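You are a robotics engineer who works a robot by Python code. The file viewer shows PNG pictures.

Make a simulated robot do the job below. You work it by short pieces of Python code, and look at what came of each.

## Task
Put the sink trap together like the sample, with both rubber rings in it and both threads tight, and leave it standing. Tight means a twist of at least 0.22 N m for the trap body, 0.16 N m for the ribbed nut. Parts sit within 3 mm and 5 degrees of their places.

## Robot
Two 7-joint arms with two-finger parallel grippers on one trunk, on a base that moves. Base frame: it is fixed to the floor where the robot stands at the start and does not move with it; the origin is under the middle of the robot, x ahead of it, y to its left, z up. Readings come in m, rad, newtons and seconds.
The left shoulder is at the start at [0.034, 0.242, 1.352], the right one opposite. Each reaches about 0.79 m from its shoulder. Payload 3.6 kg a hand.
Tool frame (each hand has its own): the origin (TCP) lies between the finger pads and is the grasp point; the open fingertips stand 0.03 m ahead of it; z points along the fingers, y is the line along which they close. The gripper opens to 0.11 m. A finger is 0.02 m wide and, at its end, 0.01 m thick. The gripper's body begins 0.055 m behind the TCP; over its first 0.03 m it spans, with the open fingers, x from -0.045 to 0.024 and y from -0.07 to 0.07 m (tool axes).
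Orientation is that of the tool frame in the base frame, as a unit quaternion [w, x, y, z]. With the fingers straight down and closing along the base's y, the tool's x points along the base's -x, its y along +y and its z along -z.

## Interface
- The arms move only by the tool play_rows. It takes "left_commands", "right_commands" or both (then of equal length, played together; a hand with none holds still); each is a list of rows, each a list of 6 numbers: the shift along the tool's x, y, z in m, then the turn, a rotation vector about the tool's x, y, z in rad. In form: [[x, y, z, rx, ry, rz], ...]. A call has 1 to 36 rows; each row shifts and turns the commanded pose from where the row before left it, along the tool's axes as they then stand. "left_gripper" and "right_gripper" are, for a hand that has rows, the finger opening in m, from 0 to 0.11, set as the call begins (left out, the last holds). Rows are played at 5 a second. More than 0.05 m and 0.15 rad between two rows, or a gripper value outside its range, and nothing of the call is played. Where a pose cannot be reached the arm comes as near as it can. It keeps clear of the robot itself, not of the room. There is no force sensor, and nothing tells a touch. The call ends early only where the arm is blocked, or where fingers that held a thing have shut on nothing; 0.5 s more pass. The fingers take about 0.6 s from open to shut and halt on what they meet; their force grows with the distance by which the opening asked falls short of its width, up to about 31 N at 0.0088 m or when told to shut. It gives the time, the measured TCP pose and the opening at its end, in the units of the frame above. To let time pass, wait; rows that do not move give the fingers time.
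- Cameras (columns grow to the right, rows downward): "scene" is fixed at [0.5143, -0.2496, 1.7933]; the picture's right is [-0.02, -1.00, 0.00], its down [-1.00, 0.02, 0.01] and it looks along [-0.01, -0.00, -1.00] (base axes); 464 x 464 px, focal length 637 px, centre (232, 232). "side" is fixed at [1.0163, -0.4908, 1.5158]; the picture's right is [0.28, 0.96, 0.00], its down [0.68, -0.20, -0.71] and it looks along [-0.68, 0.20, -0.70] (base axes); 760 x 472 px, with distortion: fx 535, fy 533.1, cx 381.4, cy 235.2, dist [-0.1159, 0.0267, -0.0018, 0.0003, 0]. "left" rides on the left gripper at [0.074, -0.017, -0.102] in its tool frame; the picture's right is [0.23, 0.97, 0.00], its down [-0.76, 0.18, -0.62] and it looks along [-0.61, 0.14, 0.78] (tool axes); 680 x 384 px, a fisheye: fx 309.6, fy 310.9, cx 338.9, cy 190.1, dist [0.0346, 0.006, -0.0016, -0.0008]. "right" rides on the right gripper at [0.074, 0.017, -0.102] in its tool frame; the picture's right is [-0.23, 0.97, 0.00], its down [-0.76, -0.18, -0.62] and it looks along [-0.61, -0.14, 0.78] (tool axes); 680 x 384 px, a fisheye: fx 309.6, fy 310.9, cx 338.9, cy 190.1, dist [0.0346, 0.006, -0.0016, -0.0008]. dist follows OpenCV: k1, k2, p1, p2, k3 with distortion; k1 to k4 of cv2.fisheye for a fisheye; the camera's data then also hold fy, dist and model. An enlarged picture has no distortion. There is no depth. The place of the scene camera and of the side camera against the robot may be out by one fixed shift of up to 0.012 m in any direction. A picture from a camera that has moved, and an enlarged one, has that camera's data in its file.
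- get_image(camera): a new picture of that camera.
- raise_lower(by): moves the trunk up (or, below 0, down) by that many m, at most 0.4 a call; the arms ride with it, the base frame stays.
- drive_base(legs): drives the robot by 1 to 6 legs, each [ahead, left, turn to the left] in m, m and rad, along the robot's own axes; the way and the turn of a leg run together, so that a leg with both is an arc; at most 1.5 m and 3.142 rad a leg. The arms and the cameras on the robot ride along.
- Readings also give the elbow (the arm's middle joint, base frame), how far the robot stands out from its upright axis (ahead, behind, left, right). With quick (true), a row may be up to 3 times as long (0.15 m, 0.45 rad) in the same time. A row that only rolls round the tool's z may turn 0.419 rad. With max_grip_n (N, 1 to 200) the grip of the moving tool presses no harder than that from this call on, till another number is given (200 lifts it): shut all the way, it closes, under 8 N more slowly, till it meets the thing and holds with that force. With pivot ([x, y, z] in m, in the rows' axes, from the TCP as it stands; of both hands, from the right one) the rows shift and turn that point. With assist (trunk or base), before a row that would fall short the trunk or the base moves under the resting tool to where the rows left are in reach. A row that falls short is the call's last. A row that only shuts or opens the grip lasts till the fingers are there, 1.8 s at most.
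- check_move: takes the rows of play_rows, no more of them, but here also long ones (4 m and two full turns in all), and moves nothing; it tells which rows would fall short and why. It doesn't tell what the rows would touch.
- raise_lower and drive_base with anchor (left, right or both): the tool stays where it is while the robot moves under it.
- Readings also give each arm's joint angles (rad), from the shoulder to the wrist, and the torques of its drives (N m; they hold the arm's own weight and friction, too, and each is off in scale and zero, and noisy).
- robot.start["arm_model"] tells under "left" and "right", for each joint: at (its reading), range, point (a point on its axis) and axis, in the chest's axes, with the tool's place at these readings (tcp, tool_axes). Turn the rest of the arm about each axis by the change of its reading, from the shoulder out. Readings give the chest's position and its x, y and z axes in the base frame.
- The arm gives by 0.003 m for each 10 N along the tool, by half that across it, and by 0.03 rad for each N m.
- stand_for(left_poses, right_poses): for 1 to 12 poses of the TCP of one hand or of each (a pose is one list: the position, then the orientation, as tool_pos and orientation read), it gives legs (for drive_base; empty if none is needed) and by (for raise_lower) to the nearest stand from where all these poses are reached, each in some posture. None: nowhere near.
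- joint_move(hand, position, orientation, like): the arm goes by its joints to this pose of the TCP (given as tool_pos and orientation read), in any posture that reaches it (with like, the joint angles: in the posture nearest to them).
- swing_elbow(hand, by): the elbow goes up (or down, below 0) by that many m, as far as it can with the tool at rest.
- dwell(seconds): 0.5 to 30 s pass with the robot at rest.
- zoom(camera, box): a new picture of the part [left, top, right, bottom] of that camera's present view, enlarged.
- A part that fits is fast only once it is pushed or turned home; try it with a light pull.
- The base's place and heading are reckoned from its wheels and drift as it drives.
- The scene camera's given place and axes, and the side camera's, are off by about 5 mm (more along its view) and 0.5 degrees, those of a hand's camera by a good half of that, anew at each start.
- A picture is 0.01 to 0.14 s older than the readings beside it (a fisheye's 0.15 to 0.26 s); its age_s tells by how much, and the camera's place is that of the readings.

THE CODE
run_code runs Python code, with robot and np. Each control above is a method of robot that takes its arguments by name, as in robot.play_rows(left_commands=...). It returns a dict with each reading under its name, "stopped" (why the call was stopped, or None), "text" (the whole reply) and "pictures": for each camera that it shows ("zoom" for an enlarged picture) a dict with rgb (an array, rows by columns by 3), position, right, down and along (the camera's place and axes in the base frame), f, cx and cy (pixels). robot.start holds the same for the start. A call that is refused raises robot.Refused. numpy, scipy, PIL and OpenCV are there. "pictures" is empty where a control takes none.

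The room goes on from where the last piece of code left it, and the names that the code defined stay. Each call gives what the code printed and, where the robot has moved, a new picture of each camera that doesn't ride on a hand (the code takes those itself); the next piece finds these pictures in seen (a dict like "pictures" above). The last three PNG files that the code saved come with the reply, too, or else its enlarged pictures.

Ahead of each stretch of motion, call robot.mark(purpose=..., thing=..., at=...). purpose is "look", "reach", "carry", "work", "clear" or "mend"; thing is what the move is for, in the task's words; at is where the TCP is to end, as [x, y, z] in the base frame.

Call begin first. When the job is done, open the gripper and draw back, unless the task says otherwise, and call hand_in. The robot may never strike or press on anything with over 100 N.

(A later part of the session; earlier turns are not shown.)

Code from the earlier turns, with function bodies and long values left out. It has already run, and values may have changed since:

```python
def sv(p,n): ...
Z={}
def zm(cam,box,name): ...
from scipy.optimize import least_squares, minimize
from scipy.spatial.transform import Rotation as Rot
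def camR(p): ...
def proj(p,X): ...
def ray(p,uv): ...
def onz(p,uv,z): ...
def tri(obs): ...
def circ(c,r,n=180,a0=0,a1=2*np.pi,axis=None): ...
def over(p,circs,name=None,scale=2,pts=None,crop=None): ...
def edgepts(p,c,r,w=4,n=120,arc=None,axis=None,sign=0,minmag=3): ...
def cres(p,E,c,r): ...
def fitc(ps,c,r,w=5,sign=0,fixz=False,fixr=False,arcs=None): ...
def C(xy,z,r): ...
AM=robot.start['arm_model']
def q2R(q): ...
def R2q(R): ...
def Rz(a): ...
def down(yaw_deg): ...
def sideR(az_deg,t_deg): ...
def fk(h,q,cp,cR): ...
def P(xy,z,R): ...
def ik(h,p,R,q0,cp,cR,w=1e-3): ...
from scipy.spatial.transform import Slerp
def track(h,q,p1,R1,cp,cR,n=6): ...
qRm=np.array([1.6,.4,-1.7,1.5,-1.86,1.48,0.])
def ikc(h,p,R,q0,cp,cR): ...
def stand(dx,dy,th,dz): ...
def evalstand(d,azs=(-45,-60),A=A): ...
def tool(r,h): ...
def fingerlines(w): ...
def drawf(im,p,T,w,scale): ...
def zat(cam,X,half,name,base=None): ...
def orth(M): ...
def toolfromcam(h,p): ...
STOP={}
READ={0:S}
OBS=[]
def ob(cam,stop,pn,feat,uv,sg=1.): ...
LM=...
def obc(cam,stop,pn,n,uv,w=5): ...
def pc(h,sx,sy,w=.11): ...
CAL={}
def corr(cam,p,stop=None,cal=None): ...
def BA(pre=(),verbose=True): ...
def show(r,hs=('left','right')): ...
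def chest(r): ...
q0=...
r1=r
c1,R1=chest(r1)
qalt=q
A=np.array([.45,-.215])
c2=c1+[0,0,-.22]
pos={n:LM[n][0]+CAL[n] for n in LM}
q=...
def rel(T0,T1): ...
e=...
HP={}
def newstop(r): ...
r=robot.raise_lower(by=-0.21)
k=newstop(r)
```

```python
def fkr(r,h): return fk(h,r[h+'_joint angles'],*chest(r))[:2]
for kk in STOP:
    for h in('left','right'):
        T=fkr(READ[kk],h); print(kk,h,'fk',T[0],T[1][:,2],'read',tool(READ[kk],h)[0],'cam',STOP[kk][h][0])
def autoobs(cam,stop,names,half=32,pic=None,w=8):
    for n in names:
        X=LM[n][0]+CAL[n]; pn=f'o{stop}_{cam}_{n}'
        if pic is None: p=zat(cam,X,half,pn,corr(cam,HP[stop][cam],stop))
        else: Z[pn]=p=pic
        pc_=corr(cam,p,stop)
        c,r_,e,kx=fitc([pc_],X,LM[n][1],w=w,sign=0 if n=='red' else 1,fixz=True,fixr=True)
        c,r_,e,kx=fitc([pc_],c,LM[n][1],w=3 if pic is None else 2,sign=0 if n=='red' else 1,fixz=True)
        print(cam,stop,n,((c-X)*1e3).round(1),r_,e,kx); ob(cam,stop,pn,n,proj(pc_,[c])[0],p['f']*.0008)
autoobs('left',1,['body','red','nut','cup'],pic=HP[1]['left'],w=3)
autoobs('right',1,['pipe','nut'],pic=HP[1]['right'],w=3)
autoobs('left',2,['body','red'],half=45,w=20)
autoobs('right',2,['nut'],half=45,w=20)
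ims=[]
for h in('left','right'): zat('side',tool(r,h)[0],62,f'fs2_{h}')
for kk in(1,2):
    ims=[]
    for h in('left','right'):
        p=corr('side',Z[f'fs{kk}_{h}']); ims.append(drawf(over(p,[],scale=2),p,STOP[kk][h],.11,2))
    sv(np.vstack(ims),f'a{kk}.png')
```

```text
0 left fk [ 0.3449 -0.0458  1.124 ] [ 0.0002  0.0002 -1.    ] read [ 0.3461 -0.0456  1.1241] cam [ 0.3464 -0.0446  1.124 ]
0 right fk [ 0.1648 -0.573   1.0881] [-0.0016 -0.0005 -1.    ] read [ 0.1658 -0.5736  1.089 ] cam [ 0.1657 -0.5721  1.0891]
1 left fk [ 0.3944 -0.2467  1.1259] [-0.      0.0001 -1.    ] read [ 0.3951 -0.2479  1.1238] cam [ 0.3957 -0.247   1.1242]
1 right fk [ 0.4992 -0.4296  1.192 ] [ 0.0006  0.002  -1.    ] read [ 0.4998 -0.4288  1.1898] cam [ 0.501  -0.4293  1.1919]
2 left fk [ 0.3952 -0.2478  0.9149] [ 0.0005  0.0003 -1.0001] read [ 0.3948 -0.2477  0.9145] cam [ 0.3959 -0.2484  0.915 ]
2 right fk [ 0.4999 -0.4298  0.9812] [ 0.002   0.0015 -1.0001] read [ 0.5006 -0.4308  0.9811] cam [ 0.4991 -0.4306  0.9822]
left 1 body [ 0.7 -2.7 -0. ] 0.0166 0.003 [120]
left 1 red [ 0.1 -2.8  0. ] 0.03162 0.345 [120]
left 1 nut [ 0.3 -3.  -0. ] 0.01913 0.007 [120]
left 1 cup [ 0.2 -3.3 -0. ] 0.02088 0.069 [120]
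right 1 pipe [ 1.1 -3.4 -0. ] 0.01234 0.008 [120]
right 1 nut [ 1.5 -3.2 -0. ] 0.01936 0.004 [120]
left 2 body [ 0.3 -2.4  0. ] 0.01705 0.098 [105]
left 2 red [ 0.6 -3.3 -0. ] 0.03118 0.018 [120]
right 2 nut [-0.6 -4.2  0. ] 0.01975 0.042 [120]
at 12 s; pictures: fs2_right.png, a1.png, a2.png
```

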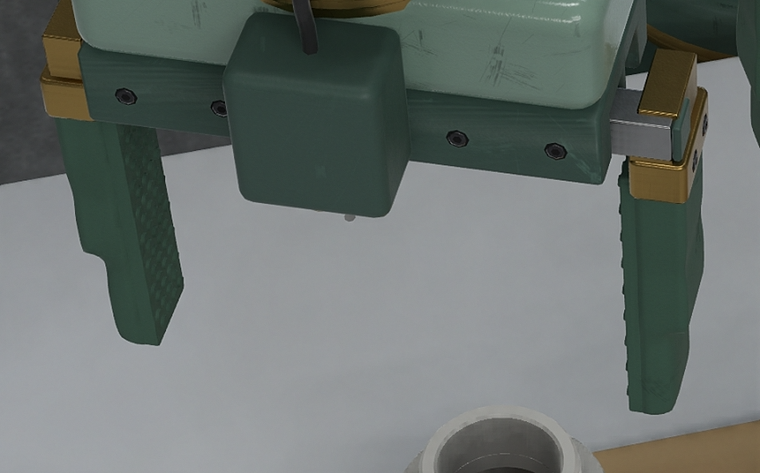

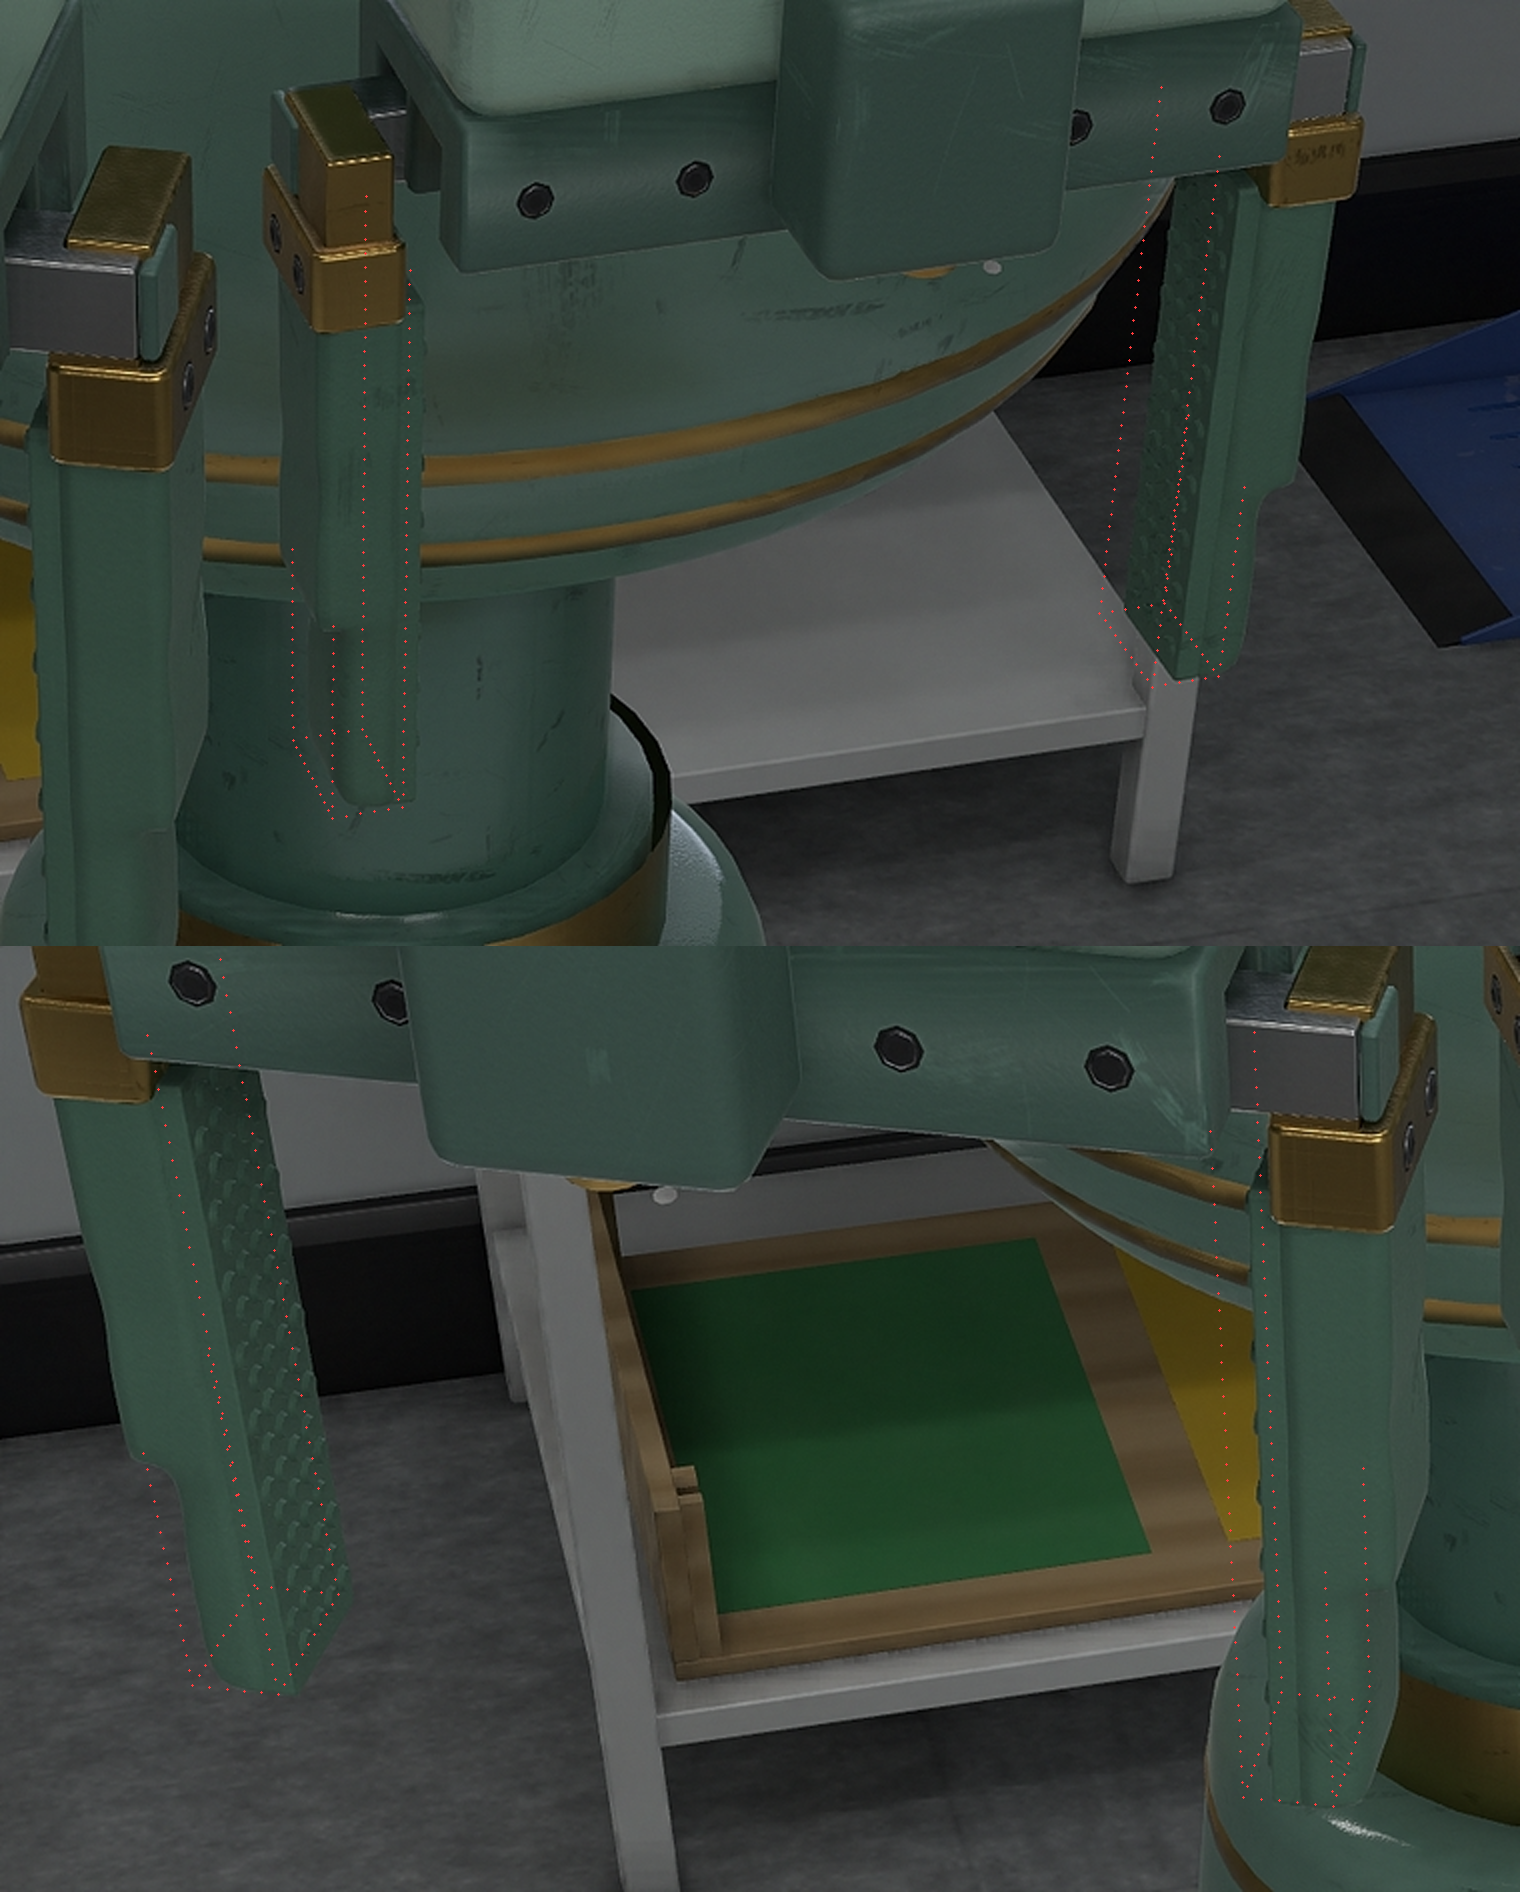

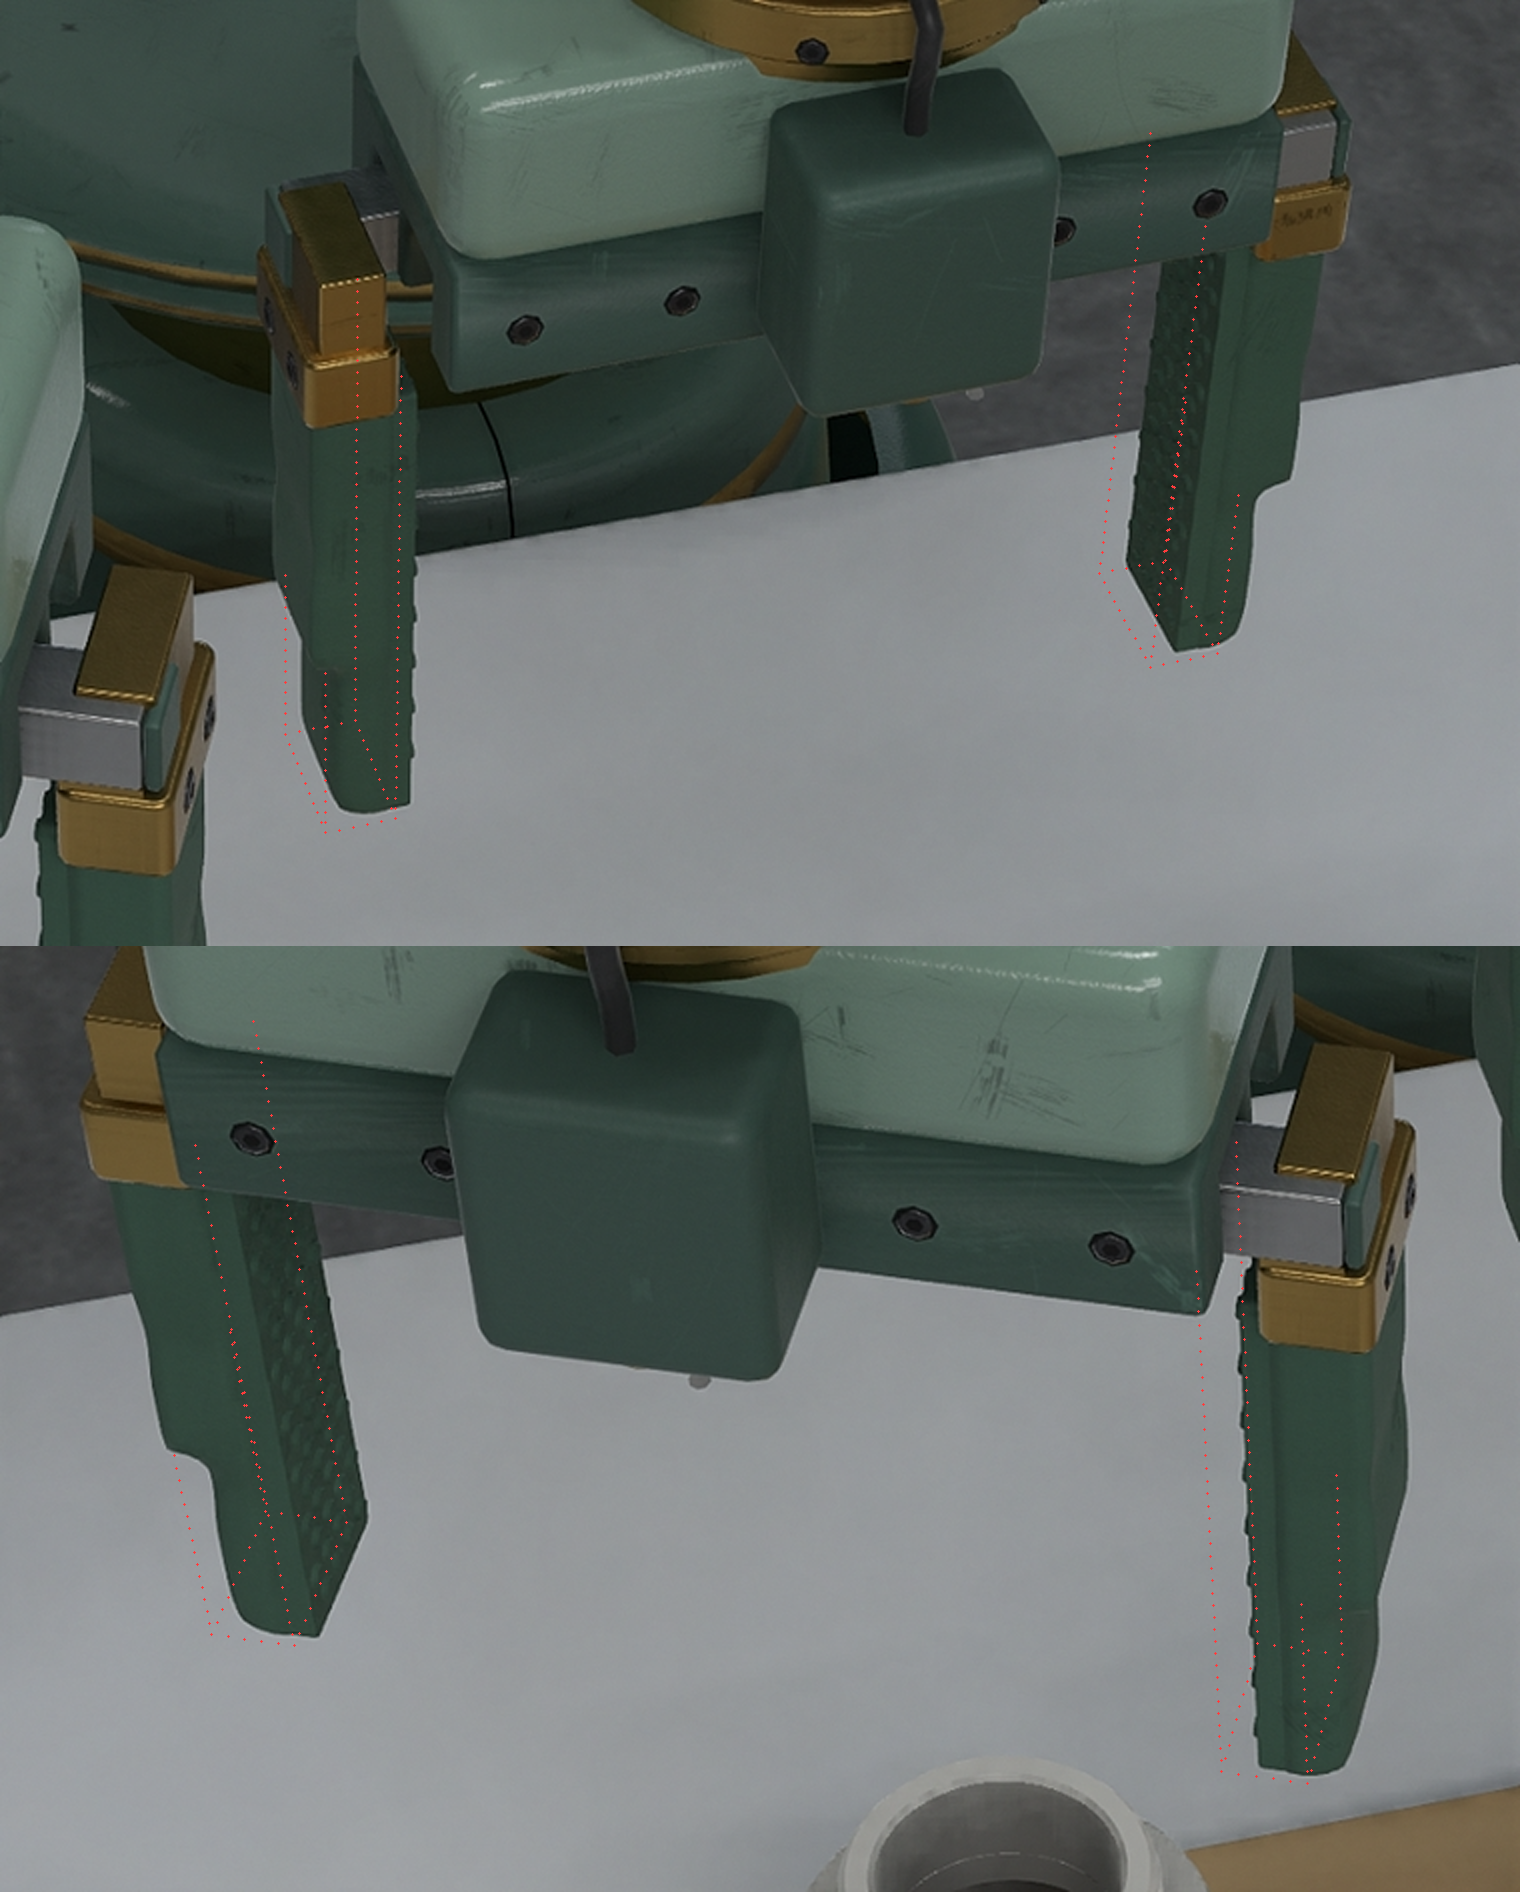

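```python
for kk,h,sx,sy,u,v in[(1,'left',1,1,1124,611),(1,'left',-1,1,1175,680),(1,'left',-1,-1,415,799),(1,'right',-1,-1,295,1693-946),(1,'right',1,-1,354,1591-946),(1,'right',-1,1,1274,1801-946),
  (2,'left',1,1,1126,562),(2,'left',-1,1,1174,653),(2,'left',-1,-1,410,803),(2,'right',-1,-1,319,1638-946),(2,'right',1,-1,368,1517-946),(2,'right',-1,1,1259,1767-946)]:
    ob('side',kk,f'fs{kk}_{h}',pc(h,sx,sy),(u/2,v/2),1.2)
def best(k,h):
    r=READ[k]; Ts=[STOP[k][h],tool(r,h),fkr(r,h)]
    return np.mean([T[0] for T in Ts],0),orth(np.mean([T[1] for T in Ts],0))
HT={'cup':.064,'body':.0812,'red':.0022,'blue':.0153,'nut':.0235}
def BA(pre=(0,),verbose=True,nf=30):
    keys=[('side',6),('scene',6),('left',6),('right',6),('shift',3),('pad',3),('odo',3),('zb',1)]+[(n,3) for n in LM]+[((s,h),6) for s in STOP for h in STOP[s]]
    PR={}
    for s in STOP:
        for h in STOP[s]:
            b=best(s,h); PR[(s,h)]=np.r_[b[0]-STOP[s][h][0],Rot.from_matrix(b[1]@STOP[s][h][1].T).as_rotvec()]
    def un(x):
        o={};i=0
        for k,n in keys: o[k]=x[i:i+n];i+=n
        return o
    def f(x,ret=False):
        c=un(x); r=[]; cache={}
        oR=Rz(c['odo'][2]); ot=np.r_[c['odo'][:2],0]
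        for cam,stop,p,feat,uv,sg in OBS:
            if id(p) not in cache: cache[id(p)]=corr(cam,p,stop,c)
            if isinstance(feat,str): X=LM[feat][0]+c[feat]
            else:
                h,sx,sy,w=feat; t,Rt=STOP[stop][h]; e=c[(stop,h)]
                X=t+e[:3]+Rot.from_rotvec(e[3:]).apply(Rt@(np.array([sx*.01,sy*w/2,.03])+c['pad']*[sx,sy,1]))
                if stop in pre: X=oR@X+ot
            if stop in pre and cam in('left','right'): X=oR.T@(X-ot)
            r.append((proj(cache[id(p)],[X])[0]-uv)/sg)
        if ret: return r
        for k in('side','scene'): r+=[(c[k][:3]-c['shift'])/.004,c[k][3:]/.007]
        for k in('left','right'): r+=[c[k][:3]/.002,c[k][3:]/.004]
        r+=[c['shift']/.008,(c['pad']-[-.0002,.0004,-.0002])/[.0005,.0007,.0002],c['odo']/[.01,.01,.02]]
        r+=[[(LM[n][0][2]+c[n][2]-HT[n]-.76-c['zb'][0])/.0005 for n in HT]]
        for k in PR: e=c[k]-PR[k]; r+=[e[:3]/.0005,e[3:]/.001]
        return np.concatenate(r)
    x0=np.concatenate([CAL.get(k,np.zeros(n)) for k,n in keys])
    s=least_squares(f,x0,x_scale=1e-3,loss='soft_l1',f_scale=2.,max_nfev=nf); CAL.update(un(s.x))
    sd=un(np.sqrt(np.diag(np.linalg.inv(s.jac.T@s.jac))))
    if verbose:
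        for k,n in keys[:8]: print(k,CAL[k])
        print('zb sd',sd['zb'])
        for n in LM: print(n,LM[n][0]+CAL[n],CAL[n],sd[n])
        print([(o[0],o[1],o[3],np.round(e,1)) for o,e in zip(OBS,f(s.x,True)) if np.abs(e).max()>2], s.cost)
BA()
```

```text
side [-0.0082  0.0021 -0.0002  0.0016 -0.0006  0.0054]
scene [-0.0119  0.0027 -0.002  -0.0021 -0.0028  0.0002]
left [-0.0003  0.0012 -0.0017  0.0006 -0.0015  0.0028]
right [-0.0009  0.0043 -0.004  -0.0059  0.0015 -0.0022]
shift [-0.009   0.0021 -0.001 ]
pad [-0.0002  0.0009 -0.0002]
odo [ 0.0005 -0.0025 -0.0001]
zb [0.]
zb sd [0.0007]
cup [ 0.5259 -0.0855  0.8251] [-0.0093  0.      0.001 ] [0.0006 0.0005 0.0006]
body [ 0.4483 -0.4021  0.8411] [-0.0093  0.0005 -0.0016] [0.0004 0.0004 0.0006]
pipe [ 0.6159 -0.4248  0.9335] [-0.0094  0.0011 -0.0019] [0.0004 0.0004 0.0006]
samp [ 0.6393 -0.0947  1.0063] [-0.0101  0.0007  0.0004] [0.0006 0.0007 0.0008]
red [ 0.5396 -0.308   0.7619] [-0.0089  0.0007 -0.0006] [0.0005 0.0004 0.0007]
blue [ 0.5726 -0.2144  0.7754] [-0.0092  0.0006  0.0003] [0.0005 0.0005 0.0007]
nut [ 0.6305 -0.3068  0.7832] [-0.0092  0.0009 -0.0004] [0.0005 0.0004 0.0007]
[] 20.681502010182918
at 12 s; pictures: none, as the robot has not moved
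```

```python
from scipy.interpolate import PchipInterpolator
from scipy.spatial.transform import RotationSpline
pos={n:LM[n][0]+CAL[n] for n in LM}; ZB=.760
CMD={'left':(np.array([.3953,-.248,.9147]),down(0)),'right':(np.array([.5,-.4304,.9812]),down(-26))}
def smooth(u): return u*u*(3-2*u)
def path(T0,wps,v=.04,w=.13,n=None,blend=True):
    """poses along the waypoints, eased at both ends, corners rounded"""
    Ts=[T0]+[(np.array(a,float),b) for a,b in wps]
    L=[max(np.linalg.norm(b[0]-a[0])/v,Rot.from_matrix(a[1].T@b[1]).magnitude()/w,1e-3) for a,b in zip(Ts,Ts[1:])]
    s=np.r_[0,np.cumsum(L)]; Pp=np.array([T[0] for T in Ts]); sl=Slerp(s,Rot.from_matrix([T[1] for T in Ts]))
    fp=PchipInterpolator(s,Pp) if blend and len(Ts)>2 else (lambda x:np.stack([np.interp(x,s,Pp[:,i]) for i in range(3)],-1))
    N=n or max(2,int(np.ceil(s[-1]))+2)
    while True:
        ramp=min(3,(N+1)/2); wt=np.array([min(1,(i+1)/ramp,(N-i)/ramp) for i in range(N)]); u=np.clip(np.cumsum(wt)/wt.sum()*s[-1],0,s[-1])
        out=[(fp(x),sl(x).as_matrix()) for x in u]; rr=np.array(torows(T0,out))
        if n or (np.linalg.norm(rr[:,:3],axis=1).max()<.0495 and np.linalg.norm(rr[:,3:],axis=1).max()<.149): return out
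        N+=1
def torows(T0,Ts): return [rel(a,b) for a,b in zip([T0]+Ts[:-1],Ts)]
LOG=[]
def play(left=None,right=None,check=False,**kw):
    d={h:x for h,x in(('left',left),('right',right)) if x is not None}; N=max(len(x) for x in d.values())
    a={h+'_commands':torows(CMD[h],x+[x[-1]]*(N-len(x))) for h,x in d.items()}
    if check: return robot.check_move(**a)
    r=robot.play_rows(**a,**kw)
    for h,x in d.items(): CMD[h]=x[-1]
    LOG.append(r); globals()['last']=r
    print('t',r['time'],'rows',N,'stopped',r['stopped'])
    if r['stopped']: print(r['text'])
    for h in d:
        T=tool(r,h); Tf=fkr(r,h)
        print(' ',h,T[0],'err mm',((T[0]-CMD[h][0])*1e3).round(1),'fk',((Tf[0]-CMD[h][0])*1e3).round(1),'rot',Rot.from_matrix(T[1]@CMD[h][1].T).as_rotvec().round(3),'w',r[h+'_gripper_width'],'\n     q',r[h+'_joint angles'],'tq',r[h+'_joint torques'],'el',r[h+'_elbow'])
    return r
last=r
def sim(h,Ts,q=None,every=3):
    q=np.array(last[h+'_joint angles']) if q is None else q
    for i,T in enumerate(Ts):
        q,e=ik(h,T[0],T[1],q,*chest(last))
        if i%every==0 or i==len(Ts)-1: print(i,T[0].round(3),q.round(2),round(e,4),'el',fk(h,q,*chest(last))[2][3].round(3),'wr',fk(h,q,*chest(last))[2][5].round(3))
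    return q
def cupgrip(xy,az,back=0,up=0,t=20):
    R=sideR(az,t); return np.r_[xy[:2],ZB+.027+up]-(0.014+back)*R[:,2],R
for az in(-60,-70):
    Lp=path(CMD['left'],[cupgrip(pos['cup'],az,.085,.05),cupgrip(pos['cup'],az,.06,.003)])
    q=sim('left',Lp); L2=path(Lp[-1],[cupgrip(pos['cup'],az),cupgrip(A,az)]); sim('left',L2,q)
    c=robot.check_move(left_commands=torows(CMD['left'],Lp+L2)); print(c['text'],list(c.keys()))
```

```text
0 [ 0.396 -0.236  0.915] [ 2.02  0.07 -1.9   1.98 -1.83  1.37 -1.65] 0.0 el [0.443 0.034 1.21 ] wr [ 0.398 -0.231  1.105]
3 [ 0.403 -0.152  0.914] [ 1.95  0.5  -1.91  2.21 -1.85  1.23 -1.53] 0.0 el [0.422 0.165 1.184] wr [ 0.419 -0.111  1.099]
6 [ 0.413 -0.086  0.912] [ 1.86  0.9  -1.9   2.29 -1.76  1.08 -1.55] 0.0 el [0.354 0.267 1.151] wr [ 0.433 -0.003  1.081]
9 [ 0.427 -0.043  0.907] [ 1.74  1.16 -1.87  2.26 -1.55  0.9  -1.59] 0.0 el [0.288 0.315 1.128] wr [0.435 0.077 1.054]
12 [ 0.442 -0.019  0.899] [ 1.6   1.3  -1.83  2.2  -1.28  0.68 -1.61] 0.0 el [0.247 0.333 1.114] wr [0.427 0.128 1.02 ]
15 [ 0.459 -0.008  0.888] [ 1.41  1.35 -1.76  2.16 -0.9   0.43 -1.68] 0.0 el [0.226 0.338 1.101] wr [0.412 0.151 0.981]
18 [ 0.477 -0.005  0.873] [ 0.94  1.34 -1.39  2.13 -0.36  0.2  -1.93] 0.0 el [0.211 0.337 1.069] wr [0.393 0.151 0.941]
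21 [ 0.491 -0.025  0.815] [ 0.71  1.15 -1.24  1.97 -0.3   0.19 -2.07] 0.0 el [0.222 0.314 1.012] wr [0.402 0.129 0.88 ]
0 [ 0.5   -0.034  0.809] [ 0.75  1.11 -1.27  1.94 -0.31  0.17 -2.05] 0.0 el [0.232 0.307 1.005] wr [0.41  0.12  0.874]
3 [ 0.514 -0.111  0.792] [ 0.86  0.89 -1.41  1.87 -0.28 -0.02 -1.99] 0.0 el [0.278 0.265 0.971] wr [0.425 0.043 0.857]
6 [ 0.457 -0.193  0.792] [ 0.79  0.73 -1.47  2.01 -0.24 -0.36 -1.97] 0.0 el [0.283 0.227 0.934] wr [ 0.367 -0.038  0.857]
7 [ 0.443 -0.204  0.792] [ 0.76  0.71 -1.48  2.03 -0.24 -0.41 -1.97] 0.0 el [0.279 0.222 0.926] wr [ 0.354 -0.049  0.857]
every row is in reach ['stopped', 'text', 'every row is in reach', 'pictures']
0 [ 0.397 -0.235  0.915] [ 2.02  0.07 -1.91  1.98 -1.83  1.37 -1.66] 0.0 el [0.443 0.036 1.21 ] wr [ 0.4   -0.231  1.105]
3 [ 0.414 -0.145  0.914] [ 1.95  0.52 -1.92  2.17 -1.8   1.24 -1.62] 0.0 el [0.419 0.171 1.183] wr [ 0.434 -0.105  1.098]
6 [ 0.431 -0.075  0.911] [ 1.86  0.9  -1.9   2.19 -1.65  1.12 -1.72] 0.0 el [0.354 0.268 1.151] wr [0.459 0.007 1.08 ]
9 [ 0.448 -0.032  0.906] [ 1.73  1.13 -1.84  2.12 -1.4   1.   -1.8 ] 0.0 el [0.297 0.31  1.126] wr [0.469 0.089 1.05 ]
12 [ 0.465 -0.009  0.897] [ 1.58  1.24 -1.79  2.04 -1.1   0.84 -1.85] 0.0 el [0.264 0.326 1.109] wr [0.465 0.142 1.013]
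15 [0.481 0.    0.884] [ 1.38  1.28 -1.71  1.99 -0.74  0.64 -1.91] 0.0 el [0.245 0.331 1.093] wr [0.45  0.167 0.971]
18 [ 0.497 -0.003  0.858] [ 1.12  1.24 -1.55  1.93 -0.36  0.47 -2.06] 0.0 el [0.241 0.326 1.063] wr [0.436 0.165 0.923]
20 [ 0.502 -0.02   0.815] [ 1.01  1.13 -1.51  1.83 -0.32  0.46 -2.17] 0.0 el [0.255 0.31  1.032] wr [0.441 0.148 0.88 ]
0 [ 0.508 -0.03   0.809] [ 1.01  1.09 -1.52  1.8  -0.32  0.44 -2.16] 0.0 el [0.264 0.303 1.024] wr [0.447 0.137 0.874]
3 [ 0.515 -0.112  0.792] [ 1.03  0.88 -1.56  1.78 -0.29  0.23 -2.08] 0.0 el [0.302 0.262 0.992] wr [0.454 0.056 0.857]
6 [ 0.458 -0.193  0.792] [ 0.96  0.75 -1.61  1.94 -0.23 -0.13 -2.02] 0.0 el [0.311 0.231 0.961] wr [ 0.397 -0.025  0.857]
7 [ 0.446 -0.203  0.792] [ 0.94  0.73 -1.61  1.96 -0.23 -0.18 -2.02] 0.0 el [0.309 0.227 0.955] wr [ 0.384 -0.035  0.857]
every row is in reach ['stopped', 'text', 'every row is in reach', 'pictures']
at 12 s; pictures: scene, side
```

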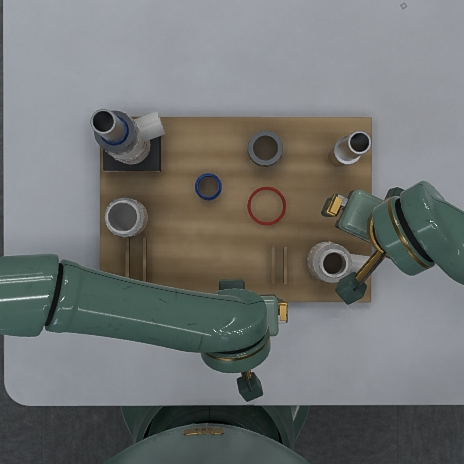

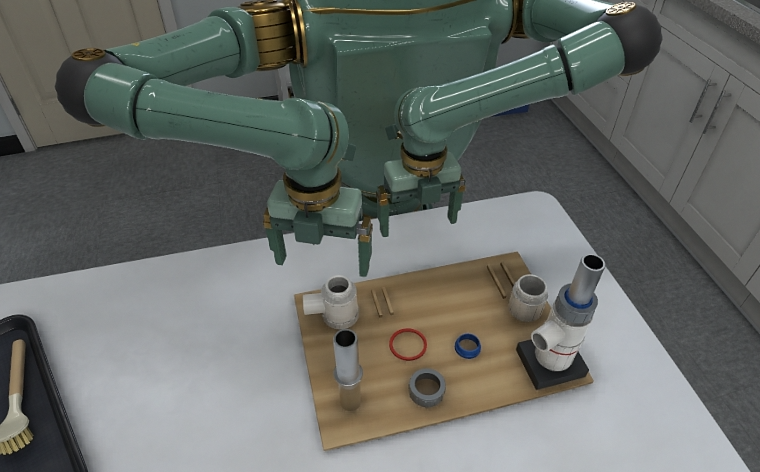

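```python
AZ=-70
G=cupgrip(pos['cup'],AZ)
robot.mark(purpose='reach',thing='trap cup',at=[float(v) for v in G[0]])
Lp=path(CMD['left'],[cupgrip(pos['cup'],AZ,.075,.045),cupgrip(pos['cup'],AZ,.045,.002)])
r=play(left=Lp,left_gripper=0.085)
k=newstop(r)
p=corr('left',HP[k]['left'],k); over(p,[C(pos['cup'][:2],.824,.0221),C(pos['cup'][:2],.76,.03)],'a.png')
p=corr('side',zat('side',tool(r,'left')[0],80,f'fs{k}_left'))
```

```text
t 16.5 rows 21 stopped None
  left [ 0.5061 -0.0334  0.8083] err mm [-0.8 -0.  -0.9] fk [-0.3  1.1 -0.8] rot [-0.     0.002 -0.002] w 0.0853 
     q [0.993, 1.089, -1.497, 1.808, -0.34, 0.435, -2.135] tq [10.6, 5.12, 5.55, 3.58, 0.04, 0.24, 0.06] el [0.2628, 0.3032, 1.0216]
stop 3 left [ 0.5054 -0.0308  0.8079] read-cam mm [ 0.7 -2.6  0.4] z axis [ 0.3185 -0.8841 -0.3419]
stop 3 right [ 0.4999 -0.4292  0.9811] read-cam mm [ 0.  -0.3 -0.8] z axis [ 0.0028  0.0005 -1.    ]
at 17 s; pictures: scene, side, a.png, fs3_left.png
```

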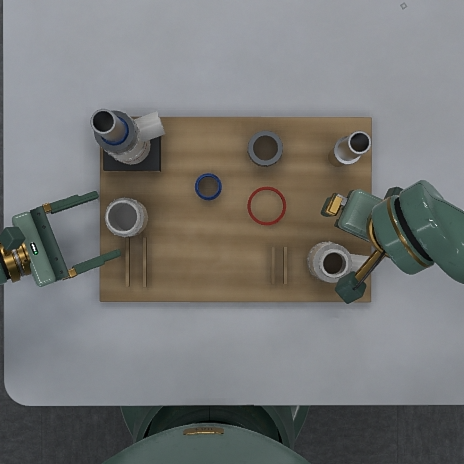

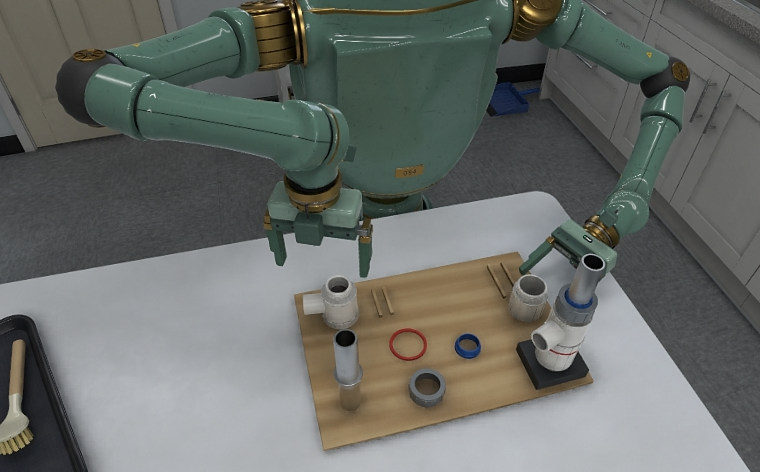

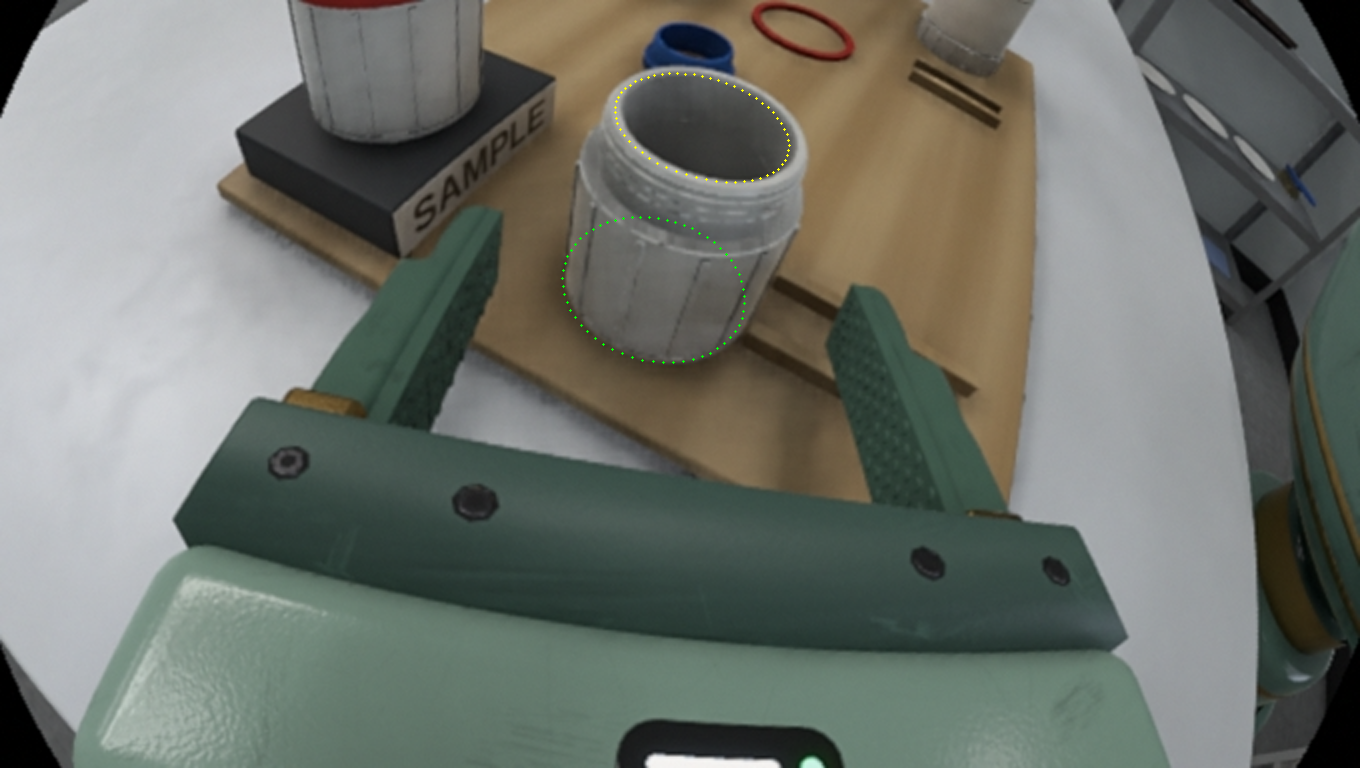

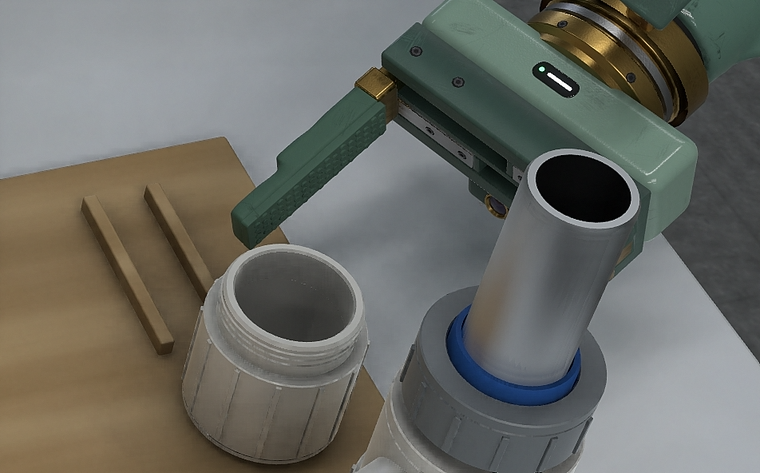

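```python
autoobs('left',3,['cup'],half=60,w=10)
ob('side',3,'fs3_left',pc('left',-1,1,.0853),(250,250),2)
zm('scene',[30,180,150,300],'t3_left')
BA(verbose=False,nf=8); pos={n:LM[n][0]+CAL[n] for n in LM}; print(pos['cup'],CAL['zb'])
G=cupgrip(pos['cup'],AZ,up=.0005)
r=play(left=path(CMD['left'],[G],v=.018))
r=play(left=[CMD['left']],left_gripper=0.0,max_grip_n=200)
k=newstop(r)
p=corr('left',HP[k]['left'],k); over(p,[C(pos['cup'][:2],.824,.0221),C(pos['cup'][:2],.76,.03)],'a.png')
ps=corr('side',zat('side',tool(r,'left')[0],62,f'fs{k}_left')); pt=corr('scene',zm('scene',[80,175,165,260],f't{k}_left'))
print(fitc([ps,pt],pos['cup'],.0221,sign=1,w=6))
```

```text
left 3 cup [-1.7 -0.2  0. ] 0.02239 0.012 [120]
[ 0.5257 -0.0856  0.8252] [0.0001]
t 17.9 rows 5 stopped None
  left [ 0.5193 -0.0738  0.7917] err mm [-1.9 -0.6 -0.6] fk [-0.7 -0.1 -0.1] rot [-0.     0.002 -0.002] w 0.0853 
     q [0.998, 0.956, -1.511, 1.745, -0.351, 0.354, -2.089] tq [10.38, 3.12, 5.86, 3.19, 0.01, 0.2, 0.06] el [0.286, 0.277, 0.9994]
t 18.8 rows 1 stopped None
  left [ 0.5196 -0.0738  0.7921] err mm [-1.6 -0.6 -0.2] fk [-0.7 -0.7  0.5] rot [-0.001  0.     0.001] w 0.0582 
     q [0.998, 0.956, -1.51, 1.747, -0.353, 0.353, -2.089] tq [9.56, 3.94, 4.71, 3.7, -0.06, 0.29, 0.02] el [0.2893, 0.2747, 1.0001]
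stop 4 left [ 0.5211 -0.0717  0.7913] read-cam mm [-1.5 -2.1  0.8] z axis [ 0.3193 -0.8836 -0.3425]
stop 4 right [ 0.5    -0.4292  0.9811] read-cam mm [ 0.  -0.3 -0.8] z axis [ 0.0028  0.0005 -1.    ]
(array([ 0.5253, -0.0855,  0.825 ]), np.float64(0.02213), 0.051, [120, 120])
at 19 s; pictures: scene, side, a.png, fs4_left.png, t4_left.png
```

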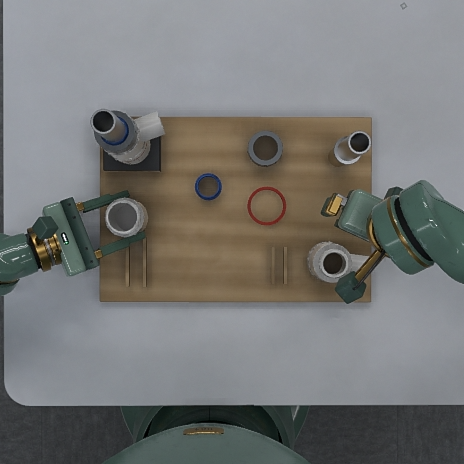

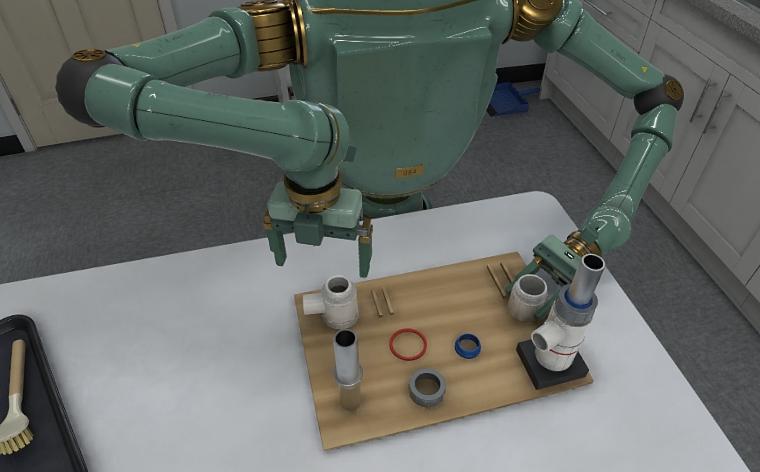

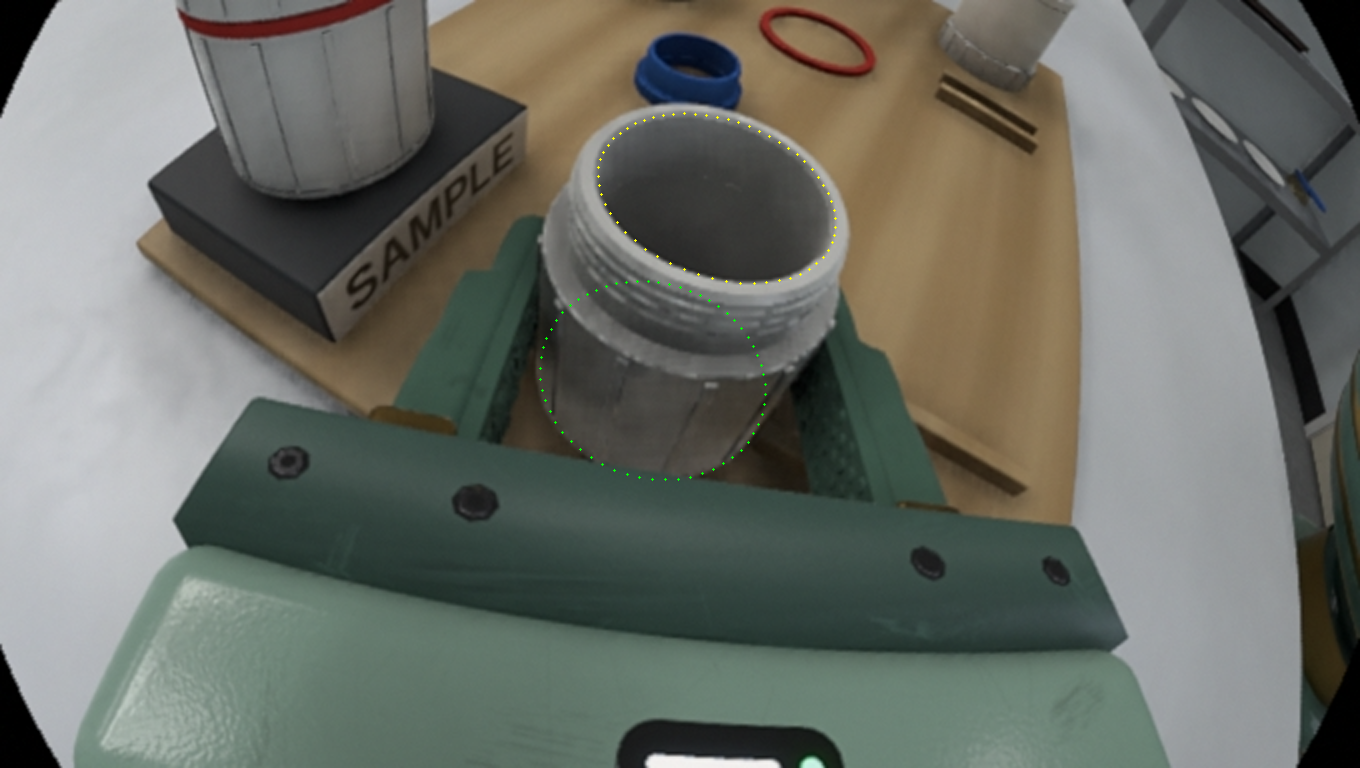

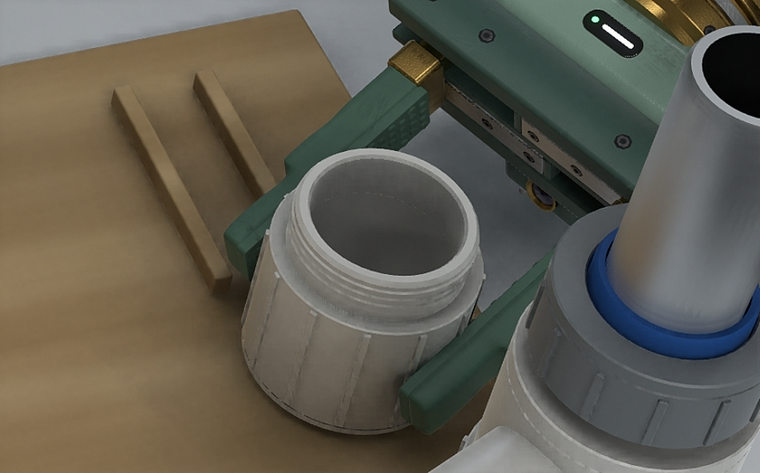

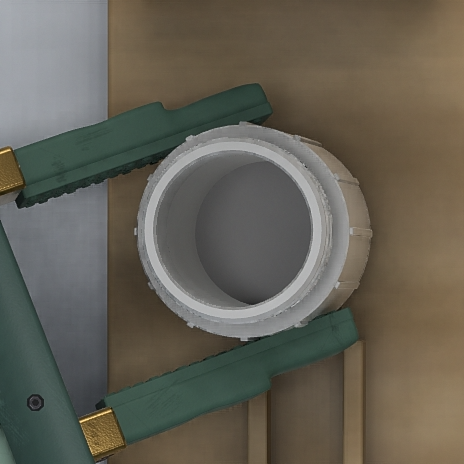

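```python
autoobs('left',4,['cup'],half=75,w=10)
GA=cupgrip(A,AZ,up=-.0003)
robot.mark(purpose='carry',thing='trap cup',at=[float(v) for v in GA[0]])
c0=pos['cup'][:2]
Lp=path(CMD['left'],[cupgrip(c0,AZ,up=.016),cupgrip((c0+A)/2,AZ,up=.028),cupgrip(A,AZ,up=.012),GA],v=.02)
print(play(left=Lp,check=True)['text'])
for T in Lp: print(T[0])
r=play(left=Lp)
k=newstop(r)
p=corr('left',HP[k]['left'],k); over(p,[C(A,.824,.0221),C(A,.76,.03)],'a.png')
ps=corr('side',zat('side',np.r_[A+[.009,0],.81],62,f'fs{k}_left')); pt=corr('scene',zat('scene',np.r_[A+[.009,0],.81],39,f't{k}_left'))
print(fitc([ps,pt],np.r_[A,.824],.0221,sign=1,w=8))
```

```text
left 4 cup [0.1 1.3 0. ] 0.02215 0.002 [120]
every row is in reach
[ 0.5212 -0.0732  0.7996]
[ 0.5211 -0.0733  0.8086]
[ 0.5164 -0.0814  0.8135]
[ 0.5065 -0.0982  0.817 ]
[ 0.4947 -0.1184  0.819 ]
[ 0.484  -0.1369  0.8198]
[ 0.4736 -0.1546  0.819 ]
[ 0.4618 -0.1747  0.8164]
[ 0.4516 -0.1921  0.8121]
[ 0.4459 -0.2019  0.8061]
[ 0.4455 -0.2026  0.7986]
[ 0.4455 -0.2026  0.7915]
t 21.7 rows 12 stopped None
  left [ 0.4458 -0.2007  0.8025] err mm [ 0.3  1.9 11. ] fk [-0.3  1.3 10.3] rot [-0.022 -0.01  -0.008] w 0.0577 
     q [0.977, 0.745, -1.635, 1.981, -0.368, -0.169, -1.868] tq [-0.49, 2.36, -6.16, -2.55, 0.51, -0.8, 0.04] el [0.3122, 0.228, 0.9632]
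stop 5 left [ 0.4463 -0.1996  0.8017] read-cam mm [-0.5 -1.1  0.8] z axis [ 0.3165 -0.8926 -0.3211]
stop 5 right [ 0.4997 -0.4291  0.981 ] read-cam mm [-0.8  0.1 -1.1] z axis [ 0.0015  0.0009 -1.    ]
(array([ 0.4504, -0.212 ,  0.8243]), np.float64(0.02168), 0.181, [120, 120])
at 22 s; pictures: scene, side, a.png, fs5_left.png, t5_left.png
```

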